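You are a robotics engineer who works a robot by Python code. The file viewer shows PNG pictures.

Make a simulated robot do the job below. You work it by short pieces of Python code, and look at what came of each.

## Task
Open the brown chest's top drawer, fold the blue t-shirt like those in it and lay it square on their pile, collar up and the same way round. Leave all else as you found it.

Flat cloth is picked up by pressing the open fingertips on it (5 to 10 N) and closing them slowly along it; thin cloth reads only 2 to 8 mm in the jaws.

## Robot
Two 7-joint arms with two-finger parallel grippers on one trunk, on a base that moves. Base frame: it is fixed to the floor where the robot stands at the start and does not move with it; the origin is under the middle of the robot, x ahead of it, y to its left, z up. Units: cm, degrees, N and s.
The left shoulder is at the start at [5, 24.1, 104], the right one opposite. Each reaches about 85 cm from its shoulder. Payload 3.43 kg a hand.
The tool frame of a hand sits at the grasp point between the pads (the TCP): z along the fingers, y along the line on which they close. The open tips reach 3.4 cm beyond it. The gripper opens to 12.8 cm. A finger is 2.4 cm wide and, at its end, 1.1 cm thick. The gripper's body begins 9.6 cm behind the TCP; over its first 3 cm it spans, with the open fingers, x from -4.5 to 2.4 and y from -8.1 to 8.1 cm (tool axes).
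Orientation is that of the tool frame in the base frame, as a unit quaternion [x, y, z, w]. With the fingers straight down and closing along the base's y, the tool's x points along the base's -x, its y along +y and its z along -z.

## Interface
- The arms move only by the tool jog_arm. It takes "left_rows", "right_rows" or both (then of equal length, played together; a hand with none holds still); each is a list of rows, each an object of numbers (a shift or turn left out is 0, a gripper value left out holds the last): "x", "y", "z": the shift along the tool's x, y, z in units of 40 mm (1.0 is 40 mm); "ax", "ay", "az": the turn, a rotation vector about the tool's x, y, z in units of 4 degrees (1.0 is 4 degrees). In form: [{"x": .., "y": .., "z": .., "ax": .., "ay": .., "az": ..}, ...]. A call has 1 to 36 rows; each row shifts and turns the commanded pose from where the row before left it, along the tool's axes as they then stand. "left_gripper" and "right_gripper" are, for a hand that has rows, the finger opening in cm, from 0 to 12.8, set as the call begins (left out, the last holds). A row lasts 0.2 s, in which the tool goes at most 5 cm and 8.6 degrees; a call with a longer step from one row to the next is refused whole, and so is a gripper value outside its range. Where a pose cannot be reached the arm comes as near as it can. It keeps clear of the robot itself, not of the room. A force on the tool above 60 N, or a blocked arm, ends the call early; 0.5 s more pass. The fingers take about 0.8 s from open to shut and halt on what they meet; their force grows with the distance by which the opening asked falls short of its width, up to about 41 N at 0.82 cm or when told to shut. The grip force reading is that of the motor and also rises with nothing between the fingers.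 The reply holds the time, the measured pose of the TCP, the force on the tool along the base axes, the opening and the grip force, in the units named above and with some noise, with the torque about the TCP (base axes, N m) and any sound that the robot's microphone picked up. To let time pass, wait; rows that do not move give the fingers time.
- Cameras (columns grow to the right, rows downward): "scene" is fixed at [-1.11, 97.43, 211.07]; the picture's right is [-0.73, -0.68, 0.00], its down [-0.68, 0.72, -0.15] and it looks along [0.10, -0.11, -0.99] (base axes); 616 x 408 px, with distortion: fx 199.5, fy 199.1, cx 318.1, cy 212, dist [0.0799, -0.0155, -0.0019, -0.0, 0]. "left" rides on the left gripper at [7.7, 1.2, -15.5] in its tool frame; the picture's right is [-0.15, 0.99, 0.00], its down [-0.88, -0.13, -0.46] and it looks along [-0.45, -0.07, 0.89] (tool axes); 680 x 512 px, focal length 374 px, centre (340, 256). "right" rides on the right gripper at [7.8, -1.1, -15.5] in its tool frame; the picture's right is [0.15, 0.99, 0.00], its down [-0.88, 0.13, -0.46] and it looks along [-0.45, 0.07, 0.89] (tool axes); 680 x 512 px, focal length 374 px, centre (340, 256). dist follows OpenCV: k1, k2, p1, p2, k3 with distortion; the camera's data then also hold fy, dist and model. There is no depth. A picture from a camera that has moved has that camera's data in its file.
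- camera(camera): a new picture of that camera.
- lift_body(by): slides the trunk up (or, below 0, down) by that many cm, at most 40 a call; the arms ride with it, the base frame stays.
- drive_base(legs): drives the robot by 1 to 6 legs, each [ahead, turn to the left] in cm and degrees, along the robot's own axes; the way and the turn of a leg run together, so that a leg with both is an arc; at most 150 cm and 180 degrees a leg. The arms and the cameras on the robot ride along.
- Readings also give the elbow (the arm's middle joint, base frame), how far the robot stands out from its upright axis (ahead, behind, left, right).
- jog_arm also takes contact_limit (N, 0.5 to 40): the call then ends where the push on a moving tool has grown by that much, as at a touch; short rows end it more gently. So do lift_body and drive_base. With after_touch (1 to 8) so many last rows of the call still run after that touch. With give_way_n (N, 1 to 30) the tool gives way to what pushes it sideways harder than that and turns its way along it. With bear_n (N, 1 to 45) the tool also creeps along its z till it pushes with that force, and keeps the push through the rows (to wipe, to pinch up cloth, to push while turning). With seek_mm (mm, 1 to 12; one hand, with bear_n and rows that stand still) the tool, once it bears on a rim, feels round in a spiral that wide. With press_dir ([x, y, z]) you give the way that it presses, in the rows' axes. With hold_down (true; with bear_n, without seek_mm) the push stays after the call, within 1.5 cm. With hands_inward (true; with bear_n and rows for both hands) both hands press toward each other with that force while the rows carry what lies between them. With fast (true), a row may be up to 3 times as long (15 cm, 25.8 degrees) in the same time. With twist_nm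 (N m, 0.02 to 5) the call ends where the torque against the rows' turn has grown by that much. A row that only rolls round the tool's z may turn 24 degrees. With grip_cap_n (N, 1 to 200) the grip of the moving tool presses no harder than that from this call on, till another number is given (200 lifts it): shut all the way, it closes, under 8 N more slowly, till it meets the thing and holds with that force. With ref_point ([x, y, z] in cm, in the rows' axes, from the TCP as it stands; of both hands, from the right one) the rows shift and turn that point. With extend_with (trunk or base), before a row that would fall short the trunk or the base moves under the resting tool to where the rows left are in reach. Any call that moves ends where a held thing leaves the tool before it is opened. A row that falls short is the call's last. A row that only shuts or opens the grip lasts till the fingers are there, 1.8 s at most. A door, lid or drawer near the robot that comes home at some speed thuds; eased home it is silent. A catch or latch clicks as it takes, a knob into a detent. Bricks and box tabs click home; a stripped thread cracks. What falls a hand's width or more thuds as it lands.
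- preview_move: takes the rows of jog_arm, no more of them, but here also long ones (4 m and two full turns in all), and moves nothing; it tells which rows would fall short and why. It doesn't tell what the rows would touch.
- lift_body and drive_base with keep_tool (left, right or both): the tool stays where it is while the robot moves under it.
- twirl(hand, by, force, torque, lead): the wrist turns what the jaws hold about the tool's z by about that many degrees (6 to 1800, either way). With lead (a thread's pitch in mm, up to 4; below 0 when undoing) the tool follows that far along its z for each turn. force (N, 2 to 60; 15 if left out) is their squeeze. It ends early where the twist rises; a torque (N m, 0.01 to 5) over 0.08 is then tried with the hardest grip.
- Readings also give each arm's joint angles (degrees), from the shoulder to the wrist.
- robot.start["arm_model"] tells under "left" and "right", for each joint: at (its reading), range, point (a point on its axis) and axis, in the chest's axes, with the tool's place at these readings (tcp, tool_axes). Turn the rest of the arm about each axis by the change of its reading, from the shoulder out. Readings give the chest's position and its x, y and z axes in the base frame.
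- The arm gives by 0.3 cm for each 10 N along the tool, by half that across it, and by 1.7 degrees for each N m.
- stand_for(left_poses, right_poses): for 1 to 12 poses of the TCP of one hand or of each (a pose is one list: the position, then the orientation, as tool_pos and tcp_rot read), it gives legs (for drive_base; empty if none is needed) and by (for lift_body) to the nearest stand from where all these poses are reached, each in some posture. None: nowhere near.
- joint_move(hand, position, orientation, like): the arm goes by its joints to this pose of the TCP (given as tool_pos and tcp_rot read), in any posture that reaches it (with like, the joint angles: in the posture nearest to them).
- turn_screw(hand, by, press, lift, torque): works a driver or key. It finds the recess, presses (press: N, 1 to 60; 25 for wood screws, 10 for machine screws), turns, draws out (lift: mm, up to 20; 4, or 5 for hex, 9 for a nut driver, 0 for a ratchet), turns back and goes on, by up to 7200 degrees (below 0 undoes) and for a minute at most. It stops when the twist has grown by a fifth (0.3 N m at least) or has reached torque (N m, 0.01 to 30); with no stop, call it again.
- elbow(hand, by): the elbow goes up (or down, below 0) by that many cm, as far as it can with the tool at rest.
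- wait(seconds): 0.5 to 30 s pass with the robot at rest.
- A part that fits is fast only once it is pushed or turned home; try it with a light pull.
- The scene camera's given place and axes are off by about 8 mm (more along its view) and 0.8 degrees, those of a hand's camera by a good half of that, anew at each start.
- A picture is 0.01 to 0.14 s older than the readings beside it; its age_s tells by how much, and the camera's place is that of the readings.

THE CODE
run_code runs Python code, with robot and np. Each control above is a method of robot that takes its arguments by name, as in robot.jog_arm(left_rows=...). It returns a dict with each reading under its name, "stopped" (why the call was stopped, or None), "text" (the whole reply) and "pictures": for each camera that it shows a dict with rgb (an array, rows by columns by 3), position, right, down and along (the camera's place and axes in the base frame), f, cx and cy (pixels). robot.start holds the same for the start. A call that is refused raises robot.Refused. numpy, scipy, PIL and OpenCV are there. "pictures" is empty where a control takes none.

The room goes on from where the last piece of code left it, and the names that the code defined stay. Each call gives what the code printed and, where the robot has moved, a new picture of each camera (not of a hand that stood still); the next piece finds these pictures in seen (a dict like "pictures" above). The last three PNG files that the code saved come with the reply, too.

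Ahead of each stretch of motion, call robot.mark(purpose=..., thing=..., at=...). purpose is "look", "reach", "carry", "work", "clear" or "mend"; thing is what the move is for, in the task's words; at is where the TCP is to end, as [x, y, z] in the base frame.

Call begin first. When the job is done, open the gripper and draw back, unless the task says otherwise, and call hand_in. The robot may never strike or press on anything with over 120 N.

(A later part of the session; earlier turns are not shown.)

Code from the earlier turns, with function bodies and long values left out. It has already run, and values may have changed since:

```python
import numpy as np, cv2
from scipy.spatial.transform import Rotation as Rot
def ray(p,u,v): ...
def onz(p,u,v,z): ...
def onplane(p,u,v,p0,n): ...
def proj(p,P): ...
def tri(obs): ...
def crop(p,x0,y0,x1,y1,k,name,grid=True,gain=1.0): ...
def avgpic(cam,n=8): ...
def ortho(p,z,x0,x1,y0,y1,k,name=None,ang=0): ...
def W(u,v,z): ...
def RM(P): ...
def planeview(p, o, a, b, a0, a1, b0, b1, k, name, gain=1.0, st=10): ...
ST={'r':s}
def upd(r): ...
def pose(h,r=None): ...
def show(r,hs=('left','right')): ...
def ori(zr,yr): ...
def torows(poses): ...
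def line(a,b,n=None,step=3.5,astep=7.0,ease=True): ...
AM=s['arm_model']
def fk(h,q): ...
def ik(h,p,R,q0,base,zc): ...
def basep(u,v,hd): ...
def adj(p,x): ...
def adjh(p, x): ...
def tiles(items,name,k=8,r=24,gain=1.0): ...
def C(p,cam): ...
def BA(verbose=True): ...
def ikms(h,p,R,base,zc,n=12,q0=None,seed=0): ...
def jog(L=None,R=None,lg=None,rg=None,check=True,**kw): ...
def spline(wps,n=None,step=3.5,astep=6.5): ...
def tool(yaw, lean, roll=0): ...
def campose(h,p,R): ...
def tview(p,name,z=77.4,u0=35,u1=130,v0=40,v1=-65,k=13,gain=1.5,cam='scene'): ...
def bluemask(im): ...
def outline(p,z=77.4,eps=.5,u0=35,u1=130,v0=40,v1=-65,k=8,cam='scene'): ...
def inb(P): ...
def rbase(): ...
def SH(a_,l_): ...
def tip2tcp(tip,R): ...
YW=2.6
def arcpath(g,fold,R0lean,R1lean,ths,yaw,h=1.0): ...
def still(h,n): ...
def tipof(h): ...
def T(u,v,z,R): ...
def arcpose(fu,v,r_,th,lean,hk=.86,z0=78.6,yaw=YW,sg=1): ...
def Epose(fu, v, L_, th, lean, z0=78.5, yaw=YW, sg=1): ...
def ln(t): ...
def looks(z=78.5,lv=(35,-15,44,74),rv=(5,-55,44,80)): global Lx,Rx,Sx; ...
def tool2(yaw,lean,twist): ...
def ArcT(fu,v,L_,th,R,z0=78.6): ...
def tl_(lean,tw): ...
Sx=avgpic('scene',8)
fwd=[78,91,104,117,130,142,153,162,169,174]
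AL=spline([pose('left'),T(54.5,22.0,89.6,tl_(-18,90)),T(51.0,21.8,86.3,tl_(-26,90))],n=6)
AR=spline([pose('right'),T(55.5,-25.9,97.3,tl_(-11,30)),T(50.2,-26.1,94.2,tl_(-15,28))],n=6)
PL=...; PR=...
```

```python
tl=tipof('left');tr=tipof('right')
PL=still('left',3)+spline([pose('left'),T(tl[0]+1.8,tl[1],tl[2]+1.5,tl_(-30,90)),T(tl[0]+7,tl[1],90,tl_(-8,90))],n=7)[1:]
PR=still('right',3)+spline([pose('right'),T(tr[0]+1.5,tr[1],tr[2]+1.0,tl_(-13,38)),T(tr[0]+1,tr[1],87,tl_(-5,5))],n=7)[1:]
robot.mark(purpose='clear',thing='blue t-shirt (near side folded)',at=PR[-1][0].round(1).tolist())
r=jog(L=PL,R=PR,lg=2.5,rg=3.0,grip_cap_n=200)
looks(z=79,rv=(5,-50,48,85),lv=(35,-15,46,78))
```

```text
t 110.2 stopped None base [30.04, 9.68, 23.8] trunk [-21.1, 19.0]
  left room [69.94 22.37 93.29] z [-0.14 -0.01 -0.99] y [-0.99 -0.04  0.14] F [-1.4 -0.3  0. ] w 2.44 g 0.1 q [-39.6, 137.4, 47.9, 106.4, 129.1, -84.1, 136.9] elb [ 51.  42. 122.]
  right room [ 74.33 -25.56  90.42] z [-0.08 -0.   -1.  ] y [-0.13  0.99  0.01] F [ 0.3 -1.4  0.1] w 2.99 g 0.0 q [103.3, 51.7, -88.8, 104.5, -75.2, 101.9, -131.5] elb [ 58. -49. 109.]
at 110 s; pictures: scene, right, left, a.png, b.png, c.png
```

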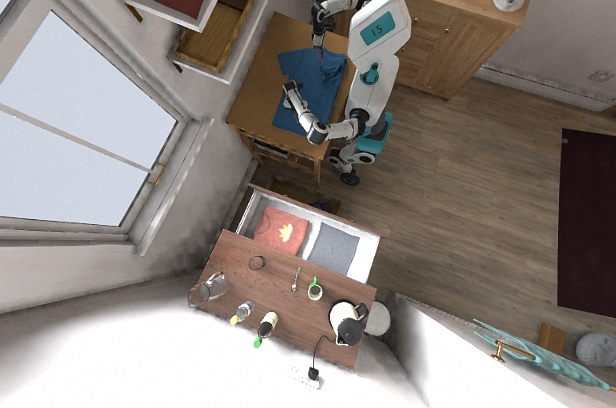

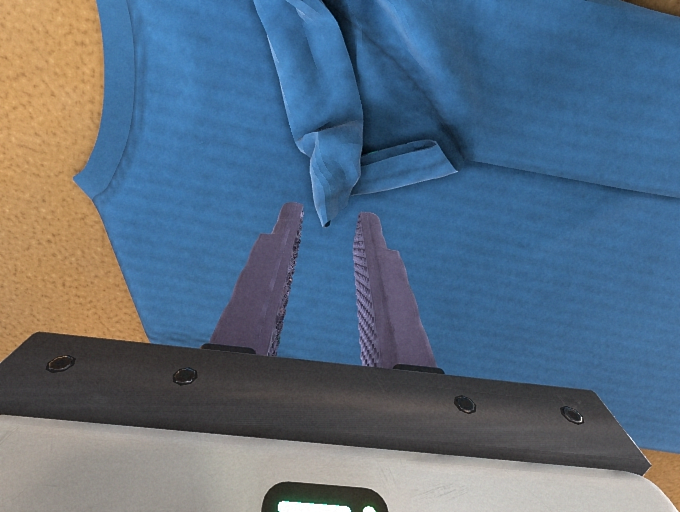

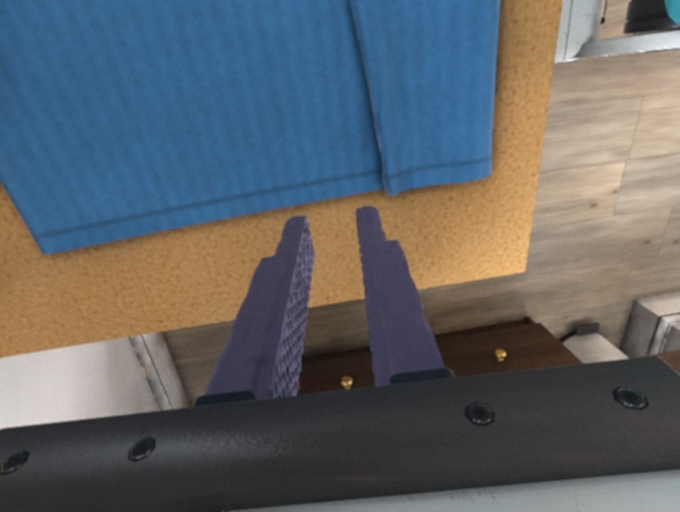

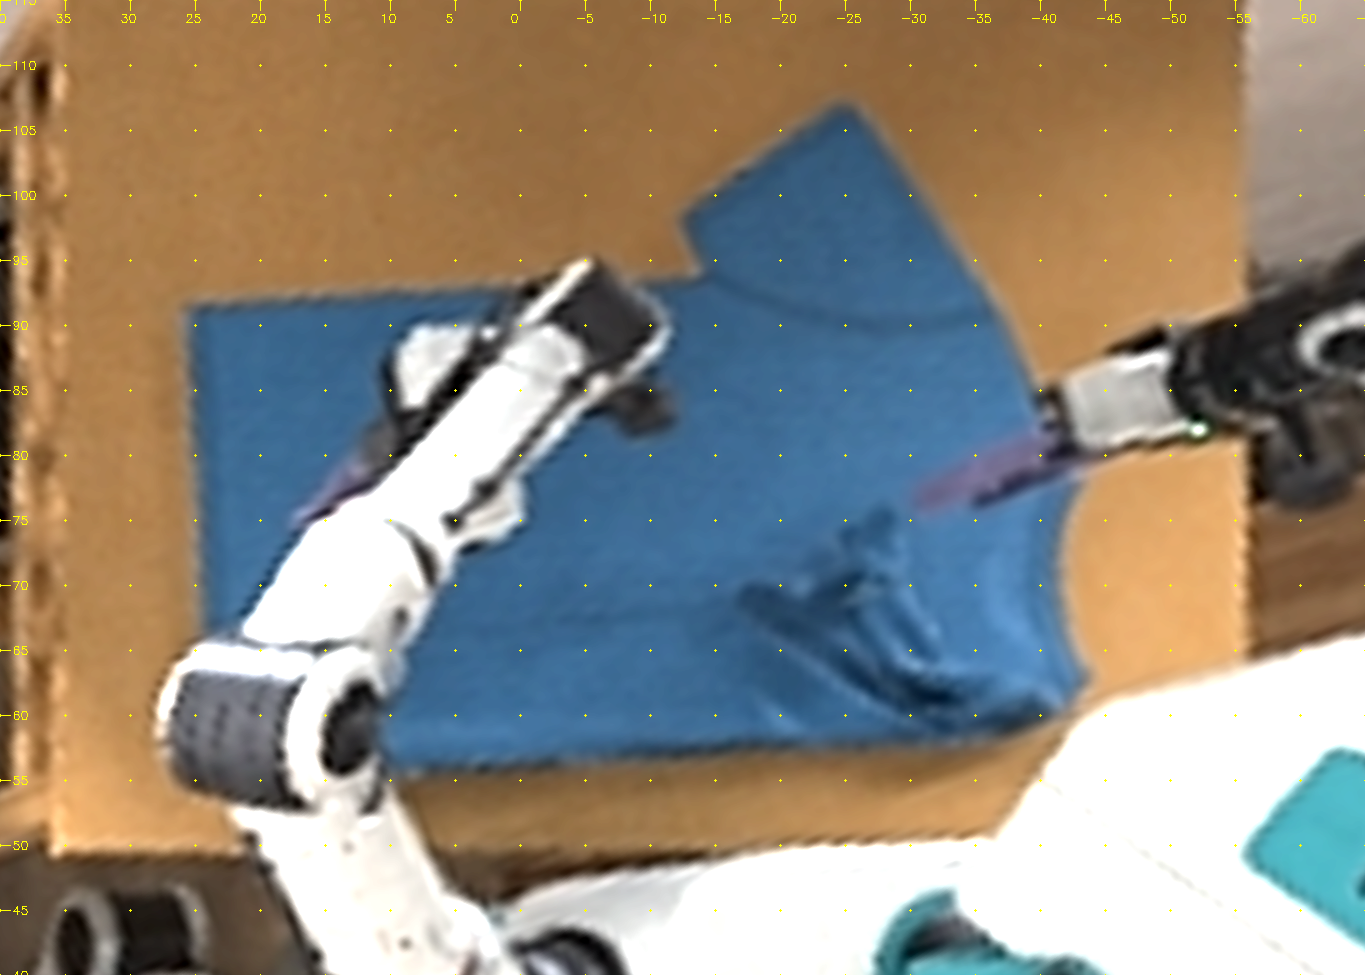

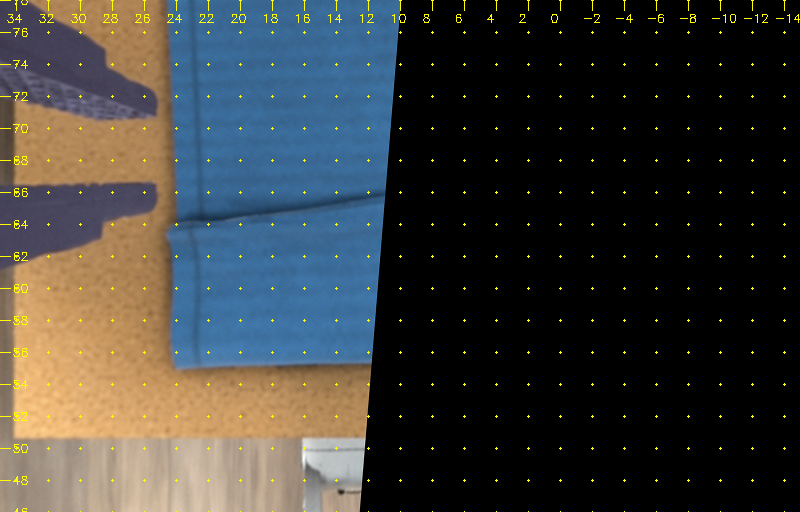

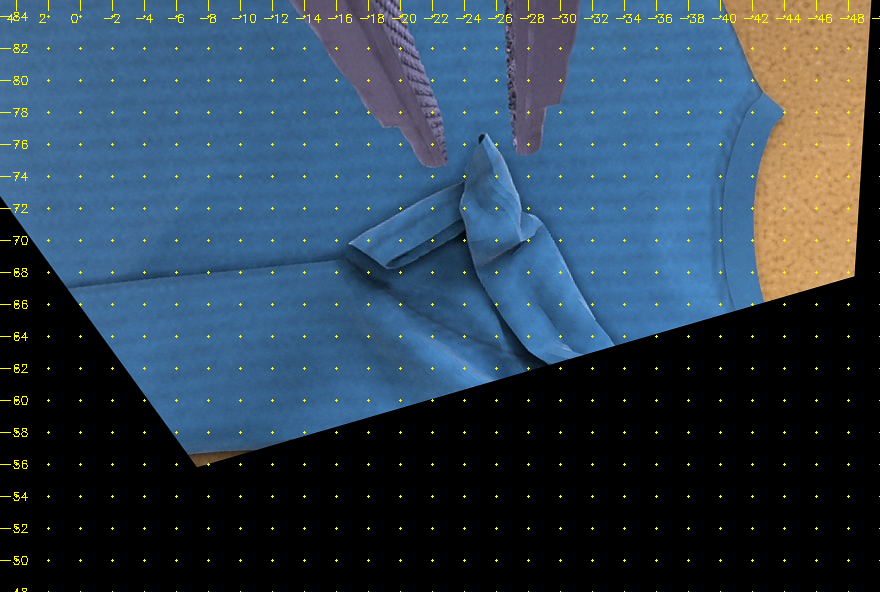

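```python
b=ST['r']['robot x, y, heading']
def chain(h,poses,q,b=None,zc=104,every=1):
    b=b or ST['r']['robot x, y, heading'];lo,hi=np.array(AM[h]['range']).T
    for i,pp in enumerate(poses):
        q,e=ik(h,*pp,np.array(q,float),b,zc)
        if i%every==0 or i==len(poses)-1: print('  ',h,RM(pp[0]).round(0),q.round(0),round(e,2),'margin',np.minimum(q-lo,hi-q).min().round(0))
    return q
RpL=tl_(0,90)*Rot.from_euler('x',4,degrees=True)
chain('left',[T(90.9,23.6,88,RpL),T(90.9,23.6,78.4,RpL),T(82,23.2,85.3,tl_(15,90)),T(76.1,23,79.7,tl_(35,90))],[94,32,-95,70,91,-84,130])
def tr_(yaw,lean,tilt=0): return tool(yaw,lean,180)*Rot.from_euler('x',tilt,degrees=True)
print(RM(tr_(40,28,5).apply([0,0,1])),RM(tr_(40,28,5).apply([0,1,0])))
chain('right',[T(105,-25.6,83,tr_(40,28,-5)),T(105,-25.6,78.9,tr_(40,28,-5)),T(98,-25.5,92,tr_(62,42)),T(84.3,-25.5,98,tr_(92,50)),T(71,-26,93,tr_(120,40)),T(65.8,-26,82.5,tr_(140,28))],[100,28,-115,55,-85,55,0]);
```

```text
left [91. 24. 91.] [103.  30. -92.  62.  96. -96. 122.] 0.0 margin 19.0
   left [91. 24. 82.] [ 94.  32. -95.  66.  92. -86. 125.] 0.0 margin 29.0
   left [81. 23. 89.] [102.  51. -91. 106.  87. -87. 145.] 0.0 margin 27.0
   left [74. 23. 82.] [ 90.  66. -96. 139.  52. -78. 169.] 0.0 margin 3.0
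[ 0.30224493  0.36738735 -0.87958771] [ 0.67168596 -0.73682838 -0.07695395]
   right [104. -26.  86.] [  99.   32. -104.   50.  -73.   60.  -21.] 0.0 margin 43.0
   right [104. -26.  82.] [  95.   32. -105.   50.  -73.   55.  -21.] 0.0 margin 42.0
   right [ 97. -28.  95.] [ 99.  47. -90.  59. -57.  71. -51.] 0.0 margin 44.0
   right [ 84. -28. 100.] [ 99.  57. -82.  67. -42.  92. -71.] 0.0 margin 23.0
   right [ 72. -28.  96.] [ 98.  65. -83.  90. -45. 102. -82.] 0.0 margin 13.0
   right [ 67. -27.  86.] [ 92.  66. -88. 108. -60.  96. -94.] 0.0 margin 19.0
at 110 s; pictures: none, as the robot has not moved
```

```python
gL=T(90.7,23.6,87,RpL)
robot.mark(purpose='reach',thing='blue t-shirt (far hem corner and sleeve)',at=gL[0].round(1).tolist())
r=upd(robot.joint_move(hand='left',position=gL[0].tolist(),orientation=gL[1].as_quat().tolist(),like=[98,31,-93,64,94,-91,123]));show(r,['left'])
RpR=tr_(40,28,-5)
PL=line(pose('left'),T(90.8,23.6,82.5,RpL),n=20)
PR=spline([pose('right'),T(103.2,-26.6,83,RpR)],n=20)
r=jog(L=PL,R=PR,lg=4.0,rg=4.0)
looks(z=78.6,rv=(-5,-45,85,115),lv=(35,5,76,102))
```

```text
t 115.3 stopped None base [30.04, 9.67, 23.8] trunk [-21.1, 19.0]
  left room [90.45 23.66 90.42] z [ 0.07  0.   -1.  ] y [-1.   -0.04 -0.07] F [-1.   0.8  0.4] w 2.44 g 0.1 q [99.9, 30.9, -88.5, 62.6, 92.6, -96.3, 122.8] elb [ 62.  37. 109.]
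t 119.6 stopped None base [30.04, 9.67, 23.8] trunk [-21.1, 19.0]
  left room [90.54 23.64 85.82] z [ 0.08  0.   -1.  ] y [-1.   -0.05 -0.08] F [ 0.9  1.9 -0.3] w 3.95 g 0.0 q [95.0, 32.3, -89.1, 65.8, 89.9, -91.5, 124.8] elb [ 62.  38. 107.]
  right room [101.78 -27.37  85.9 ] z [ 0.41  0.24 -0.88] y [ 0.61 -0.79  0.07] F [-0.5 -1.2  0.6] w 3.98 g 0.0 q [94.5, 36.6, -94.0, 57.0, -81.9, 62.7, -17.9] elb [ 63. -42. 106.]
at 120 s; pictures: scene, right, left, a.png, b.png, c.png
```

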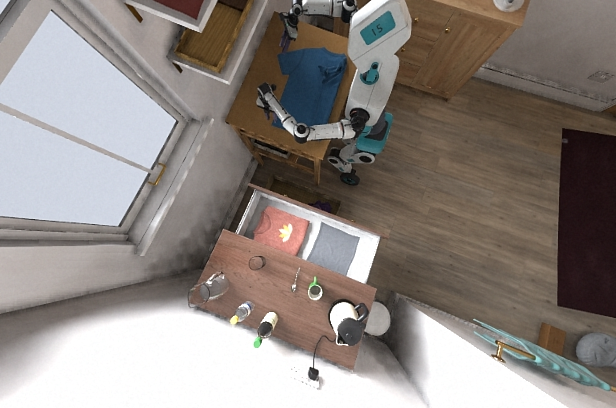

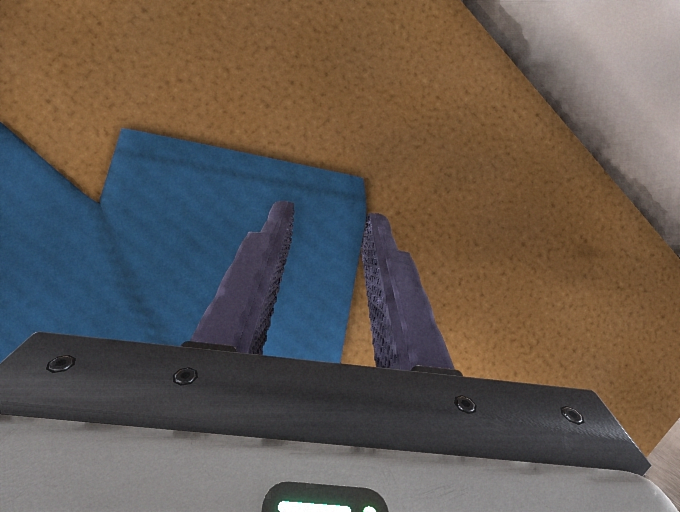

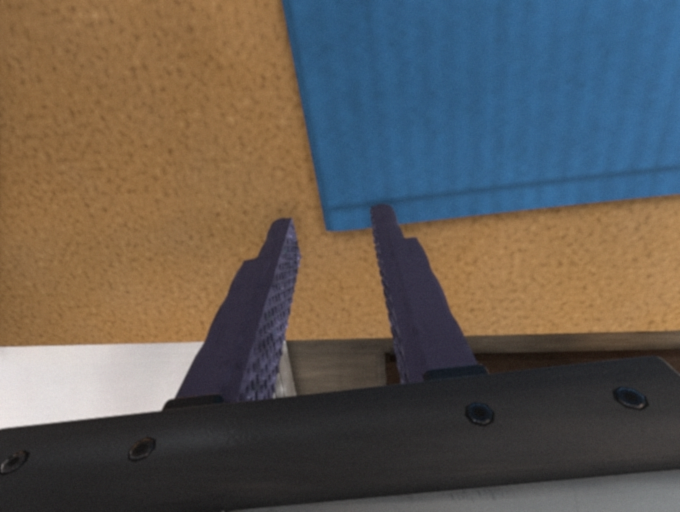

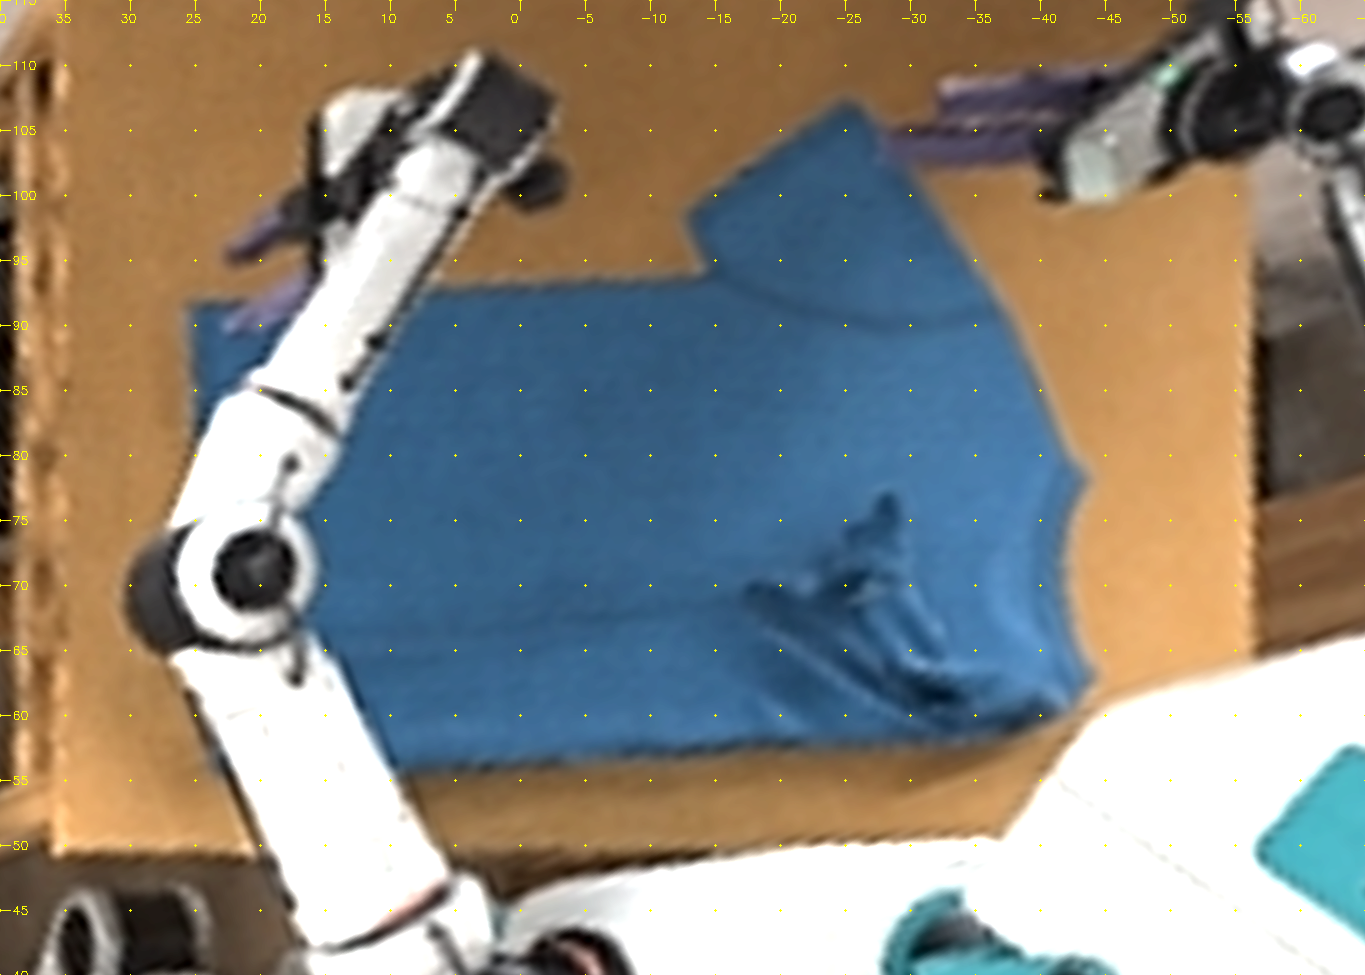

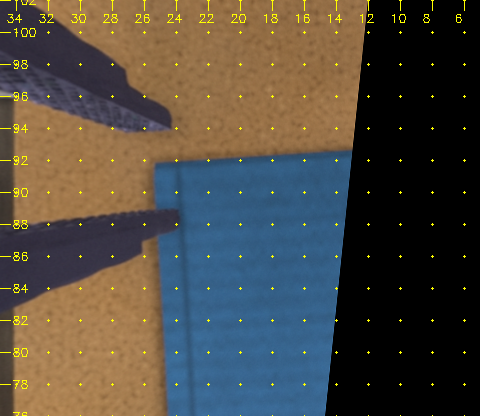

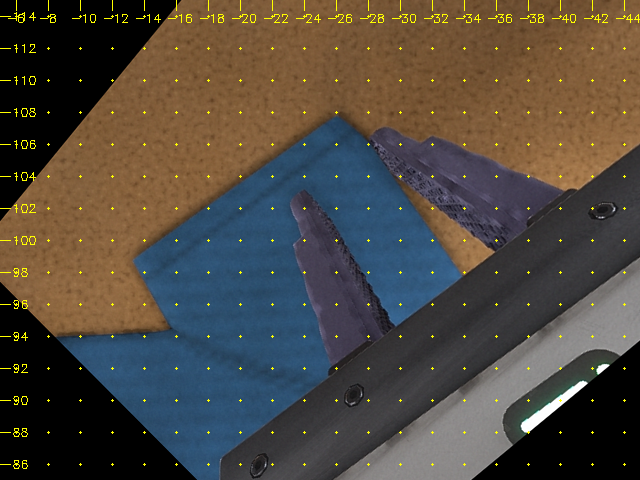

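```python
RpL=tl_(0,90)*Rot.from_euler('x',1.5,degrees=True);RpR=tr_(39,30,-2)
r=jog(L=line(pose('left'),T(90.6,23.5,78.3,RpL),n=3),R=line(pose('right'),T(105.5,-26.3,78.9,RpR),n=3))
robot.mark(purpose='work',thing='blue t-shirt (fold far side in)',at=W(66,-26,85).round(1).tolist())
r=jog(L=still('left',4),R=still('right',4),bear_n=5,check=False);print(tipof('left'),tipof('right'))
r=jog(L=still('left',5),R=still('right',5),bear_n=5,lg=0.0,rg=0.0,grip_cap_n=7.5,check=False);print(tipof('left'),tipof('right'))
```

```text
t 120.6 stopped None base [30.04, 9.67, 23.8] trunk [-21.1, 19.0]
  left room [90.56 23.41 81.77] z [ 0.02  0.   -1.  ] y [-1.   -0.04 -0.02] F [-0.4  0.1  0.9] w 3.95 g 0.0 q [90.9, 29.9, -89.5, 61.4, 89.4, -90.3, 122.4] elb [ 63.  37. 105.]
  right room [104.07 -27.23  81.92] z [ 0.41  0.28 -0.87] y [ 0.61 -0.79  0.03] F [ 0.  -1.   3.7] w 3.98 g 0.0 q [88.6, 31.3, -91.3, 44.6, -78.1, 59.7, -26.5] elb [ 65. -40. 104.]
t 121.5 stopped None base [30.04, 9.67, 23.8] trunk [-21.1, 19.0]
  left room [90.55 23.41 81.69] z [ 0.02  0.   -1.  ] y [-1.   -0.04 -0.02] F [-0.3  0.4  4.9] w 3.95 g 0.0 q [90.8, 29.9, -89.5, 61.5, 89.3, -90.2, 122.4] elb [ 63.  37. 105.]
  right room [104.11 -27.24  81.86] z [ 0.41  0.28 -0.87] y [ 0.61 -0.79  0.03] F [ 0.9 -0.9  1.7] w 3.98 g 0.1 q [88.5, 31.2, -91.3, 44.5, -78.1, 59.6, -26.5] elb [ 65. -40. 104.]
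[90.6294659  23.42404371 78.29084993] [105.5067442  -26.27433726  78.91730644]
t 125.3 stopped None base [30.04, 9.68, 23.8] trunk [-21.1, 19.0]
  left room [90.5  23.44 81.68] z [ 0.03  0.   -1.  ] y [-1.   -0.04 -0.03] F [-1.3  1.1  5.8] w 0.6 g 9.2 q [90.6, 30.5, -89.1, 62.4, 89.0, -89.9, 122.5] elb [ 63.  37. 104.]
  right room [104.16 -27.2   81.8 ] z [ 0.42  0.28 -0.86] y [ 0.61 -0.79  0.04] F [-1.3 -1.2  3.3] w 0.36 g 8.9 q [88.5, 31.2, -91.3, 44.8, -78.5, 59.2, -26.5] elb [ 65. -40. 103.]
[90.60048299 23.44684662 78.28141501] [105.57868919 -26.24067318  78.86094223]
at 125 s; pictures: scene, right, left
```

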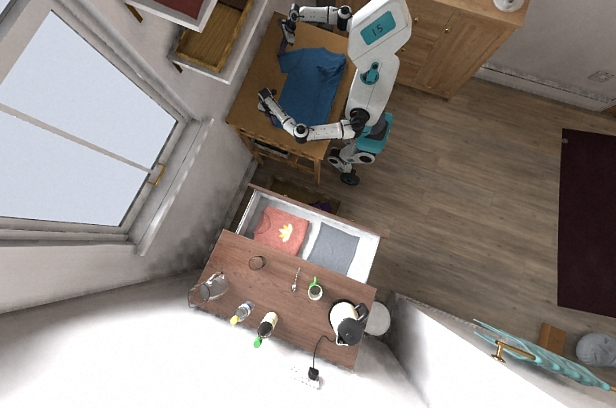

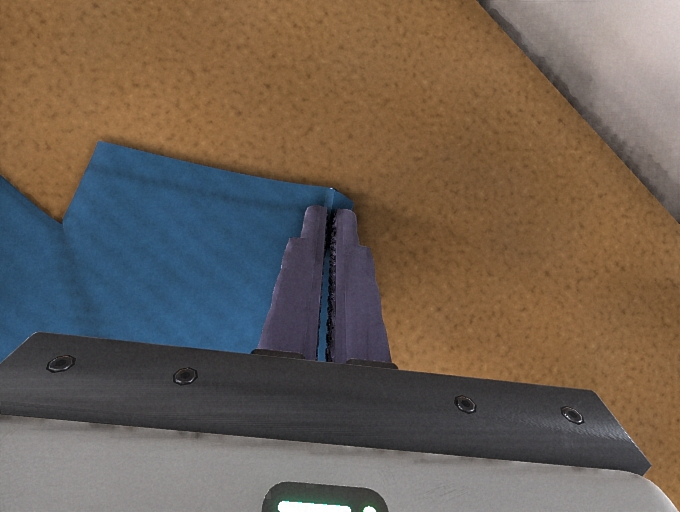

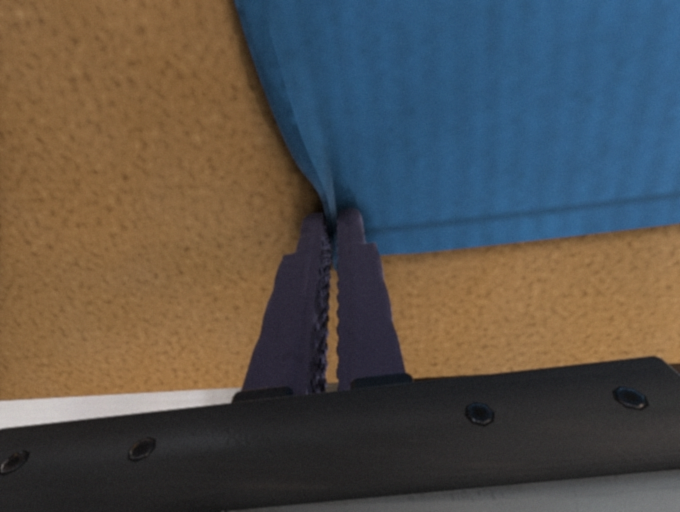

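```python
Sx=avgpic('scene',8);tview(Sx,'a.png',z=78.6,gain=1.8,u0=40,u1=115);print(outline(Sx,z=78.6,eps=.35))
```

```text
[(105.2, -27.4), (105.1, -26.1), (106.2, -24.9), (106.0, -23.9), (99.9, -14.8), (99.1, -14.4), (95.8, -15.5), (94.5, -14.4), (93.5, 7.8), (93.0, 9.0), (90.2, 10.4), (88.1, 12.6), (87.1, 12.5), (84.4, 13.9), (79.6, 15.0), (75.9, 17.6), (72.1, 16.0), (70.1, 16.1), (67.1, 17.6), (65.4, 15.5), (56.8, 10.4), (59.0, -34.6), (60.2, -40.0), (62.2, -42.9), (63.8, -43.2), (70.0, -41.4), (74.9, -41.6), (78.9, -42.9), (82.0, -40.9), (92.4, -36.6), (103.8, -28.5), (104.8, -27.1)]
at 126 s; pictures: a.png
```

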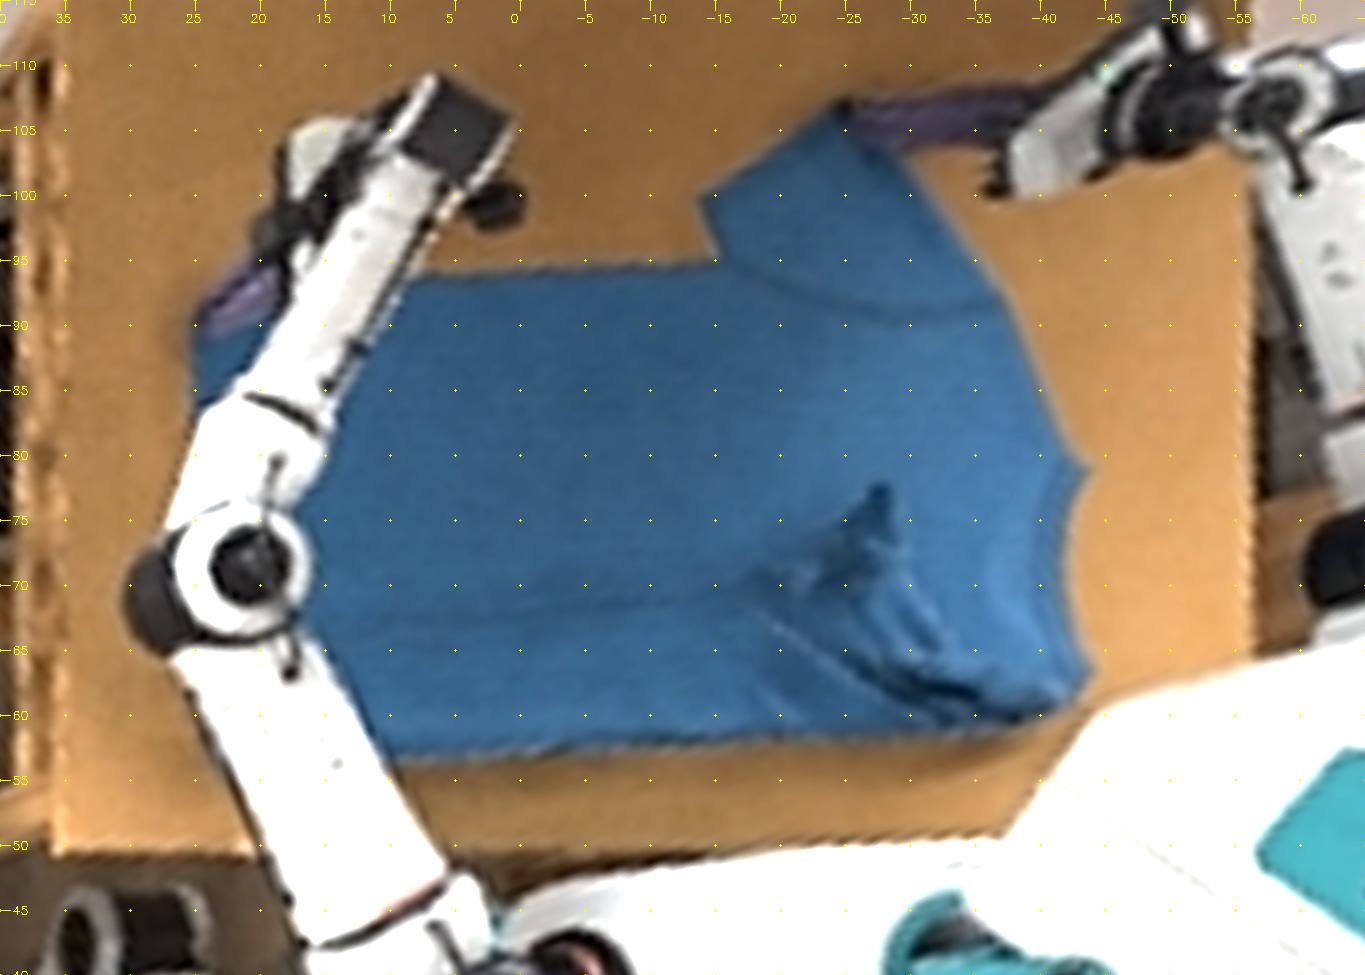

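```python
ths=[5,13,23,34,45,56,67,78,89,100,111,122,133,143,152,160,166,169]
def far(fu,v0,L_,t,R,z0=78.5):
    a=np.radians(t);du=L_*np.cos(a);return T(fu+du,v0+.045*(du-L_),z0+L_*np.sin(a),R)
PL=[pose('left')]+[far(83.0,23.5,np.interp(t,[0,90,169],[7.5,7.1,6.6]),t,tl_(np.interp(t,[0,40,169],[1.5,0,30]),90),z0=78.5-.1*(t>160)) for t in ths]
PR=[pose('right')]+[far(85.2,-26.3,np.interp(t,[0,90,169],[20.3,19.6,19.1]),t,tr_(np.interp(t,[0,90,169],[39,92,140]),np.interp(t,[0,90,169],[30,48,30])),z0=np.interp(t,[0,30],[78.9,78.5])) for t in ths]
print([round(float(np.linalg.norm(b[0]-a[0])),1) for a,b in zip(PR[:-1],PR[1:])],max(np.degrees((a[1].inv()*b[1]).magnitude()) for a,b in zip(PR[:-1],PR[1:])))
r=jog(L=PL[:10],R=PR[:10],lg=0.0,rg=0.0,grip_cap_n=30)
Sx=avgpic('scene',6);tview(Sx,'a.png',z=78.6,gain=1.8,u0=40,u1=115);
```

```text
[1.7, 2.7, 3.3, 3.7, 3.7, 3.6, 3.6, 3.5, 3.5, 3.5, 3.5, 3.5, 3.5, 3.2, 2.9, 2.6, 2.0, 1.0] 7.137529351149947
t 127.9 stopped None base [30.05, 9.68, 23.8] trunk [-21.1, 19.0]
  left room [82.61 23.13 88.64] z [ 0.19  0.   -0.98] y [-0.98 -0.04 -0.19] F [-0.3  1.3  0.2] w 0.49 g 23.9 q [95.8, 47.3, -84.1, 97.6, 86.8, -92.6, 141.0] elb [ 57.  44. 107.]
  right room [ 85.73 -29.74 100.32] z [-0.02  0.74 -0.67] y [ 1.    0.03 -0.  ] F [ 1.2 -0.   0.2] w 0.29 g 21.0 q [93.3, 52.5, -70.2, 60.0, -51.6, 99.2, -70.6] elb [ 58. -49. 106.]
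at 129 s; pictures: scene, right, left, a.png
```

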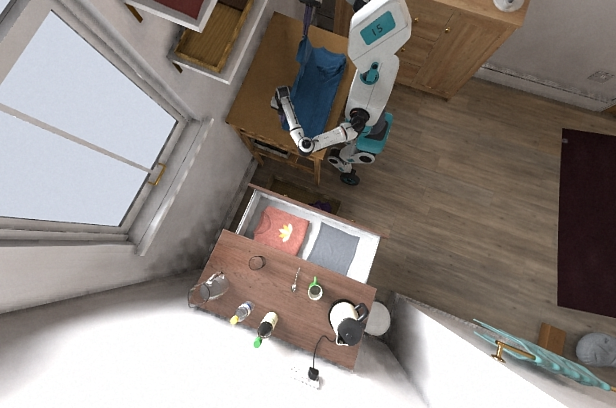

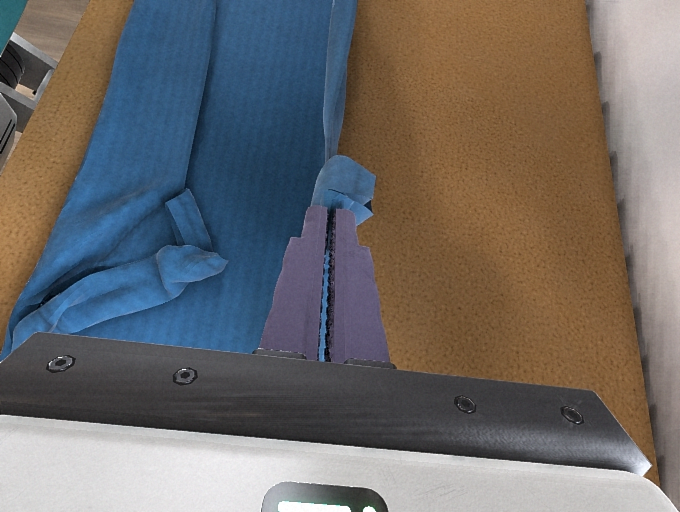

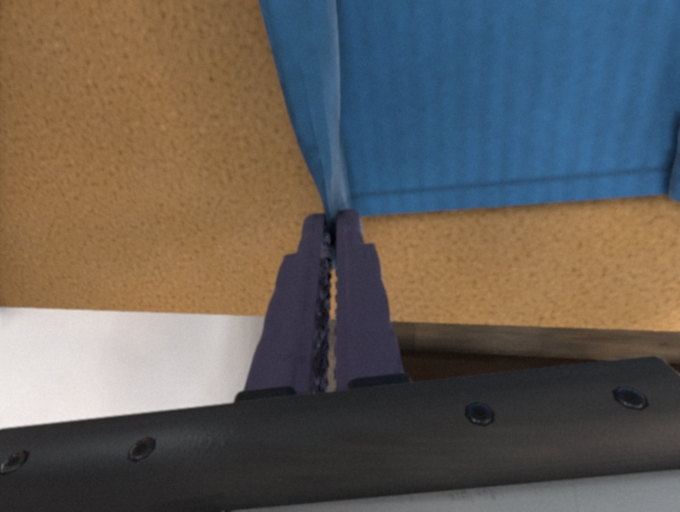

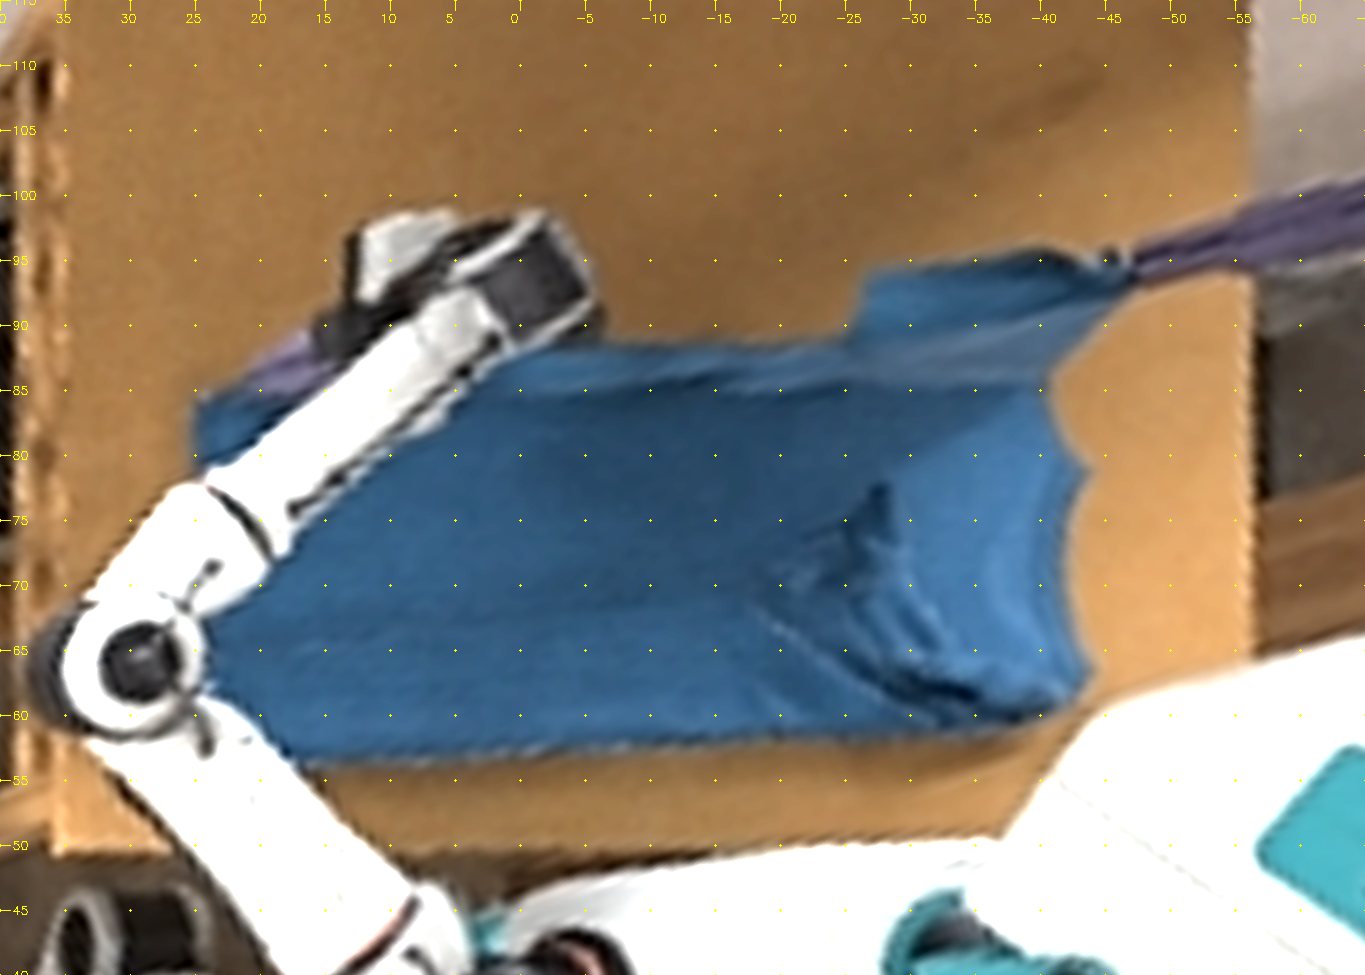

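```python
r=jog(L=[pose('left')]+PL[10:],R=[pose('right')]+PR[10:]);print(tipof('left'),tipof('right'))
looks(z=79,rv=(20,-45,50,95),lv=(35,-5,55,95));print(outline(Sx,z=78.8,eps=.35))
```

```text
t 131.0 stopped None base [30.04, 9.67, 23.8] trunk [-21.1, 19.0]
  left room [74.78 22.84 82.63] z [ 0.5   0.03 -0.87] y [-0.86 -0.04 -0.5 ] F [0.5 2.2 2.4] w 0.47 g 22.5 q [88.7, 63.9, -91.0, 134.4, 59.1, -80.2, 164.3] elb [ 50.  49. 104.]
  right room [ 67.72 -29.01  85.01] z [-0.38  0.32 -0.86] y [0.64 0.76 0.  ] F [-0.  -1.9 -2.2] w 0.29 g 21.2 q [80.4, 66.1, -75.6, 102.9, -62.4, 101.6, -97.3] elb [ 52. -53. 102.]
[76.47981108 22.94006464 79.68646528] [ 66.41610566 -27.91039813  82.07100518]
[(79.0, -43.1), (80.9, -42.4), (82.0, -40.9), (83.4, -40.5), (84.0, -39.4), (82.1, 24.2), (81.4, 24.8), (76.4, 24.2), (73.4, 24.6), (68.1, 24.2), (67.1, 23.6), (68.6, 19.2), (70.0, 18.2), (70.8, 18.2), (75.1, 22.2), (77.2, 22.9), (77.6, 22.5), (77.2, 17.0), (79.9, 16.0), (80.9, 14.4), (81.0, 11.1), (80.4, 9.0), (79.5, 8.5), (75.6, 9.0), (74.8, 6.2), (73.9, 5.2), (74.4, 3.2), (73.5, 2.2), (71.4, 1.5), (70.9, 0.6), (65.4, 4.9), (64.9, 6.6), (65.4, 9.1), (64.8, 11.4), (59.6, 23.6), (57.8, 23.8), (56.2, 22.6), (56.4, 14.6), (58.5, -18.0), (58.8, -32.5), (59.6, -38.1), (61.4, -42.0), (63.6, -43.1), (70.9, -40.5), (71.0, -39.6), (70.0, -38.2), (69.8, -36.0), (70.2, -35.2), (72.8, -38.0), (75.5, -42.6)]
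at 132 s; pictures: scene, right, left, a.png, b.png, c.png
```

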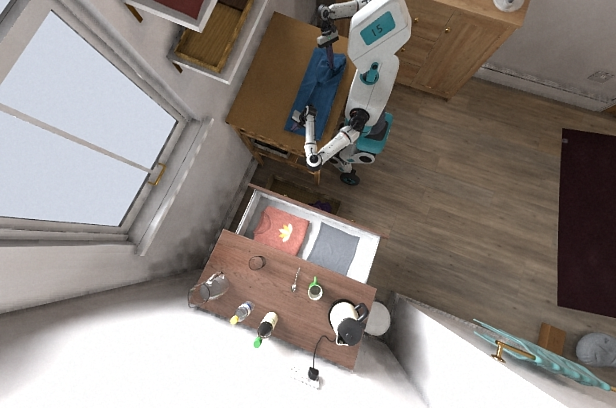

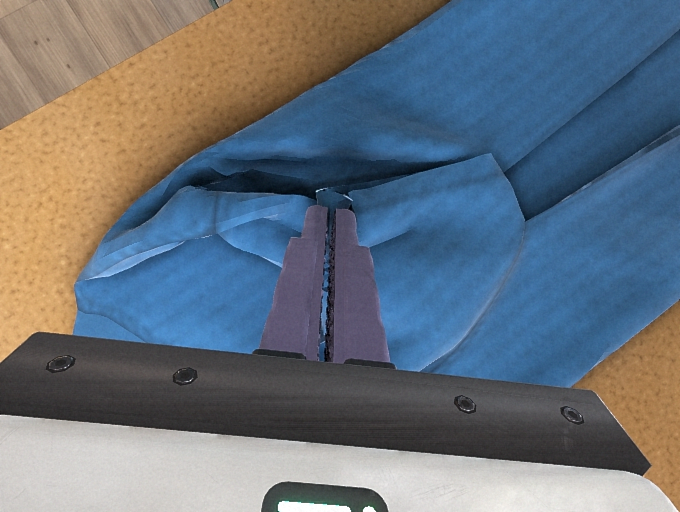

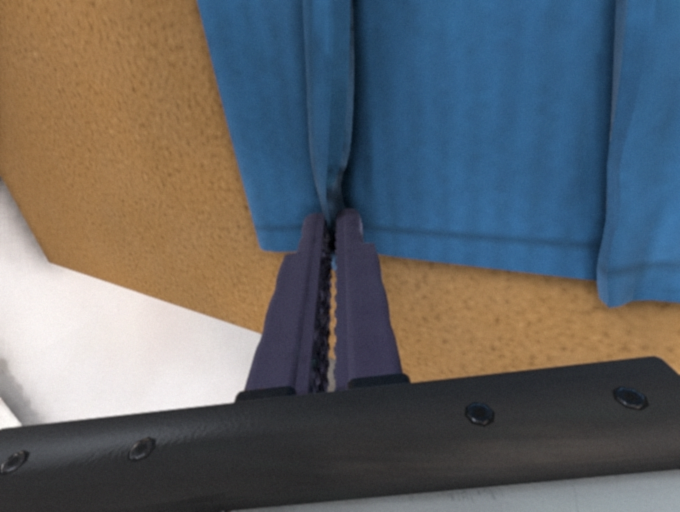

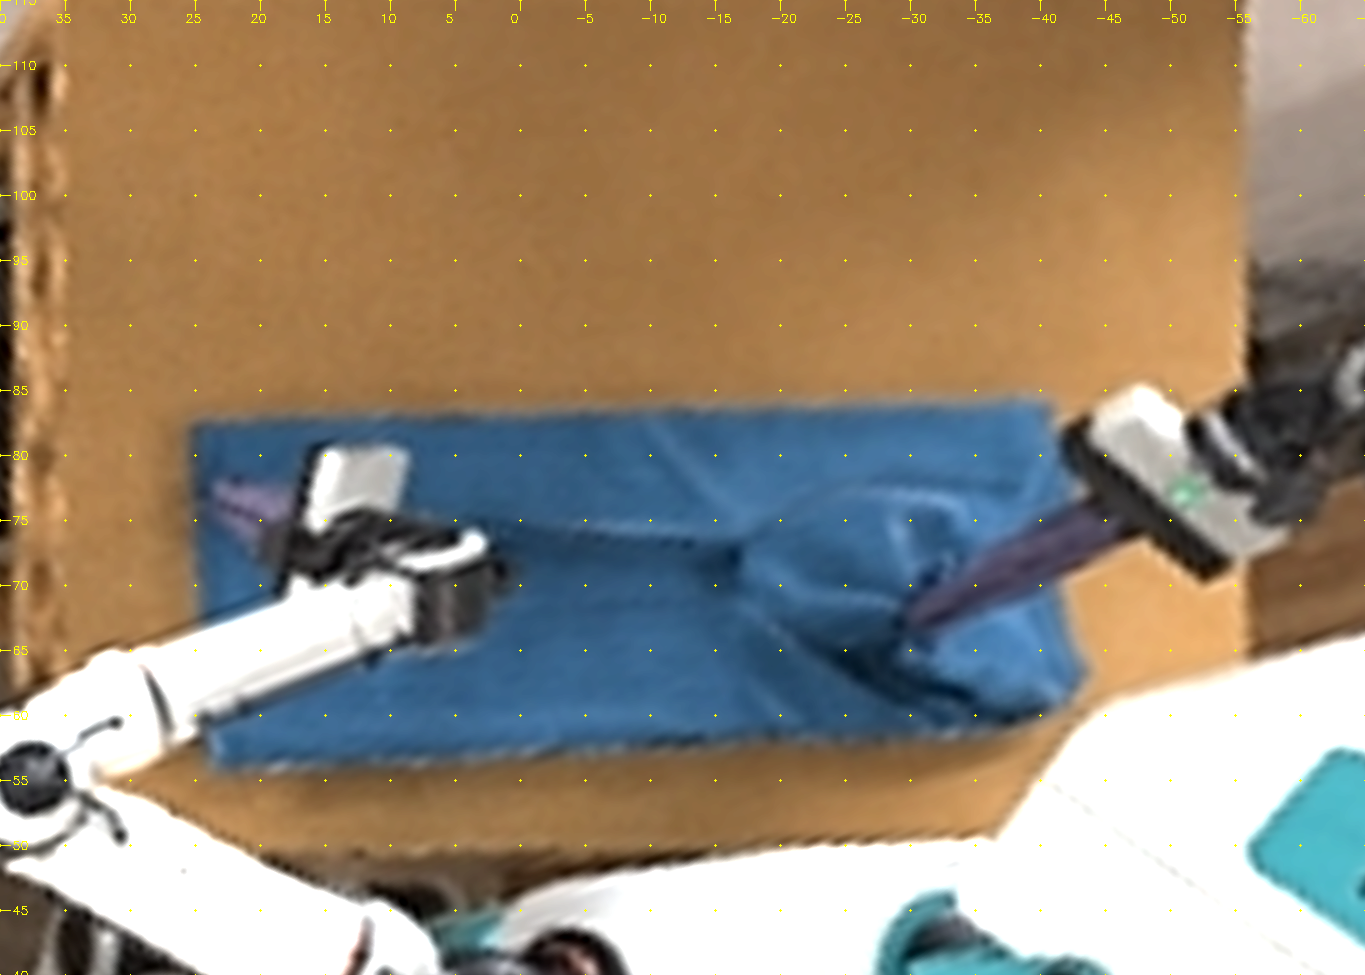

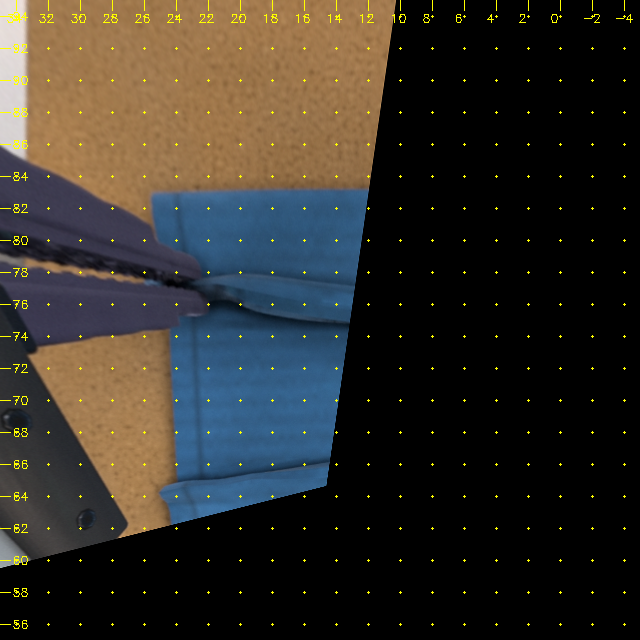

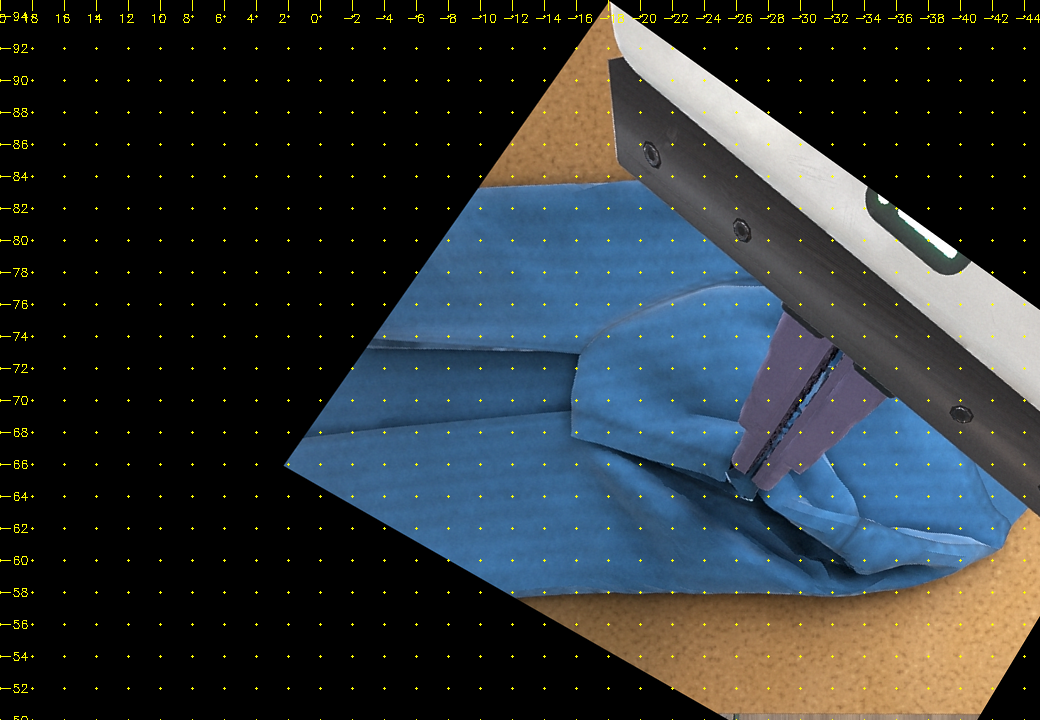

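```python
tl=tipof('left');tr=tipof('right')
PL=still('left',3)+spline([pose('left'),T(tl[0]-1.6,tl[1],tl[2]+1.5,tl_(25,90)),T(tl[0]-2,tl[1]+1,88,tl_(5,80))],n=6)[1:]
PR=still('right',3)+spline([pose('right'),T(tr[0]-.6,tr[1]+.3,tr[2]+1.5,tr_(138,29)),T(tr[0]+2,tr[1],90,tr_(115,22))],n=6)[1:]
robot.mark(purpose='clear',thing='blue t-shirt (far side folded)',at=PR[-1][0].round(1).tolist())
r=jog(L=PL,R=PR,lg=2.5,rg=2.8,grip_cap_n=200)
looks(z=79,rv=(20,-45,50,95),lv=(35,-5,50,95))
```

```text
t 134.3 stopped None base [30.04, 9.67, 23.8] trunk [-21.1, 19.0]
  left room [74.19 23.97 91.4 ] z [ 0.09  0.   -1.  ] y [-0.99  0.13 -0.09] F [-0.8  0.3  0. ] w 2.47 g 0.1 q [101.3, 55.2, -83.5, 110.5, 97.5, -99.4, 136.7] elb [ 54.  47. 108.]
  right room [ 68.96 -29.16  93.17] z [-0.16  0.34 -0.93] y [0.91 0.42 0.  ] F [ 0.6 -0.9  0.4] w 2.78 g 0.0 q [92.6, 70.3, -72.4, 108.6, -61.1, 101.2, -68.2] elb [ 50. -54. 105.]
at 134 s; pictures: scene, right, left, a.png, b.png, c.png
```

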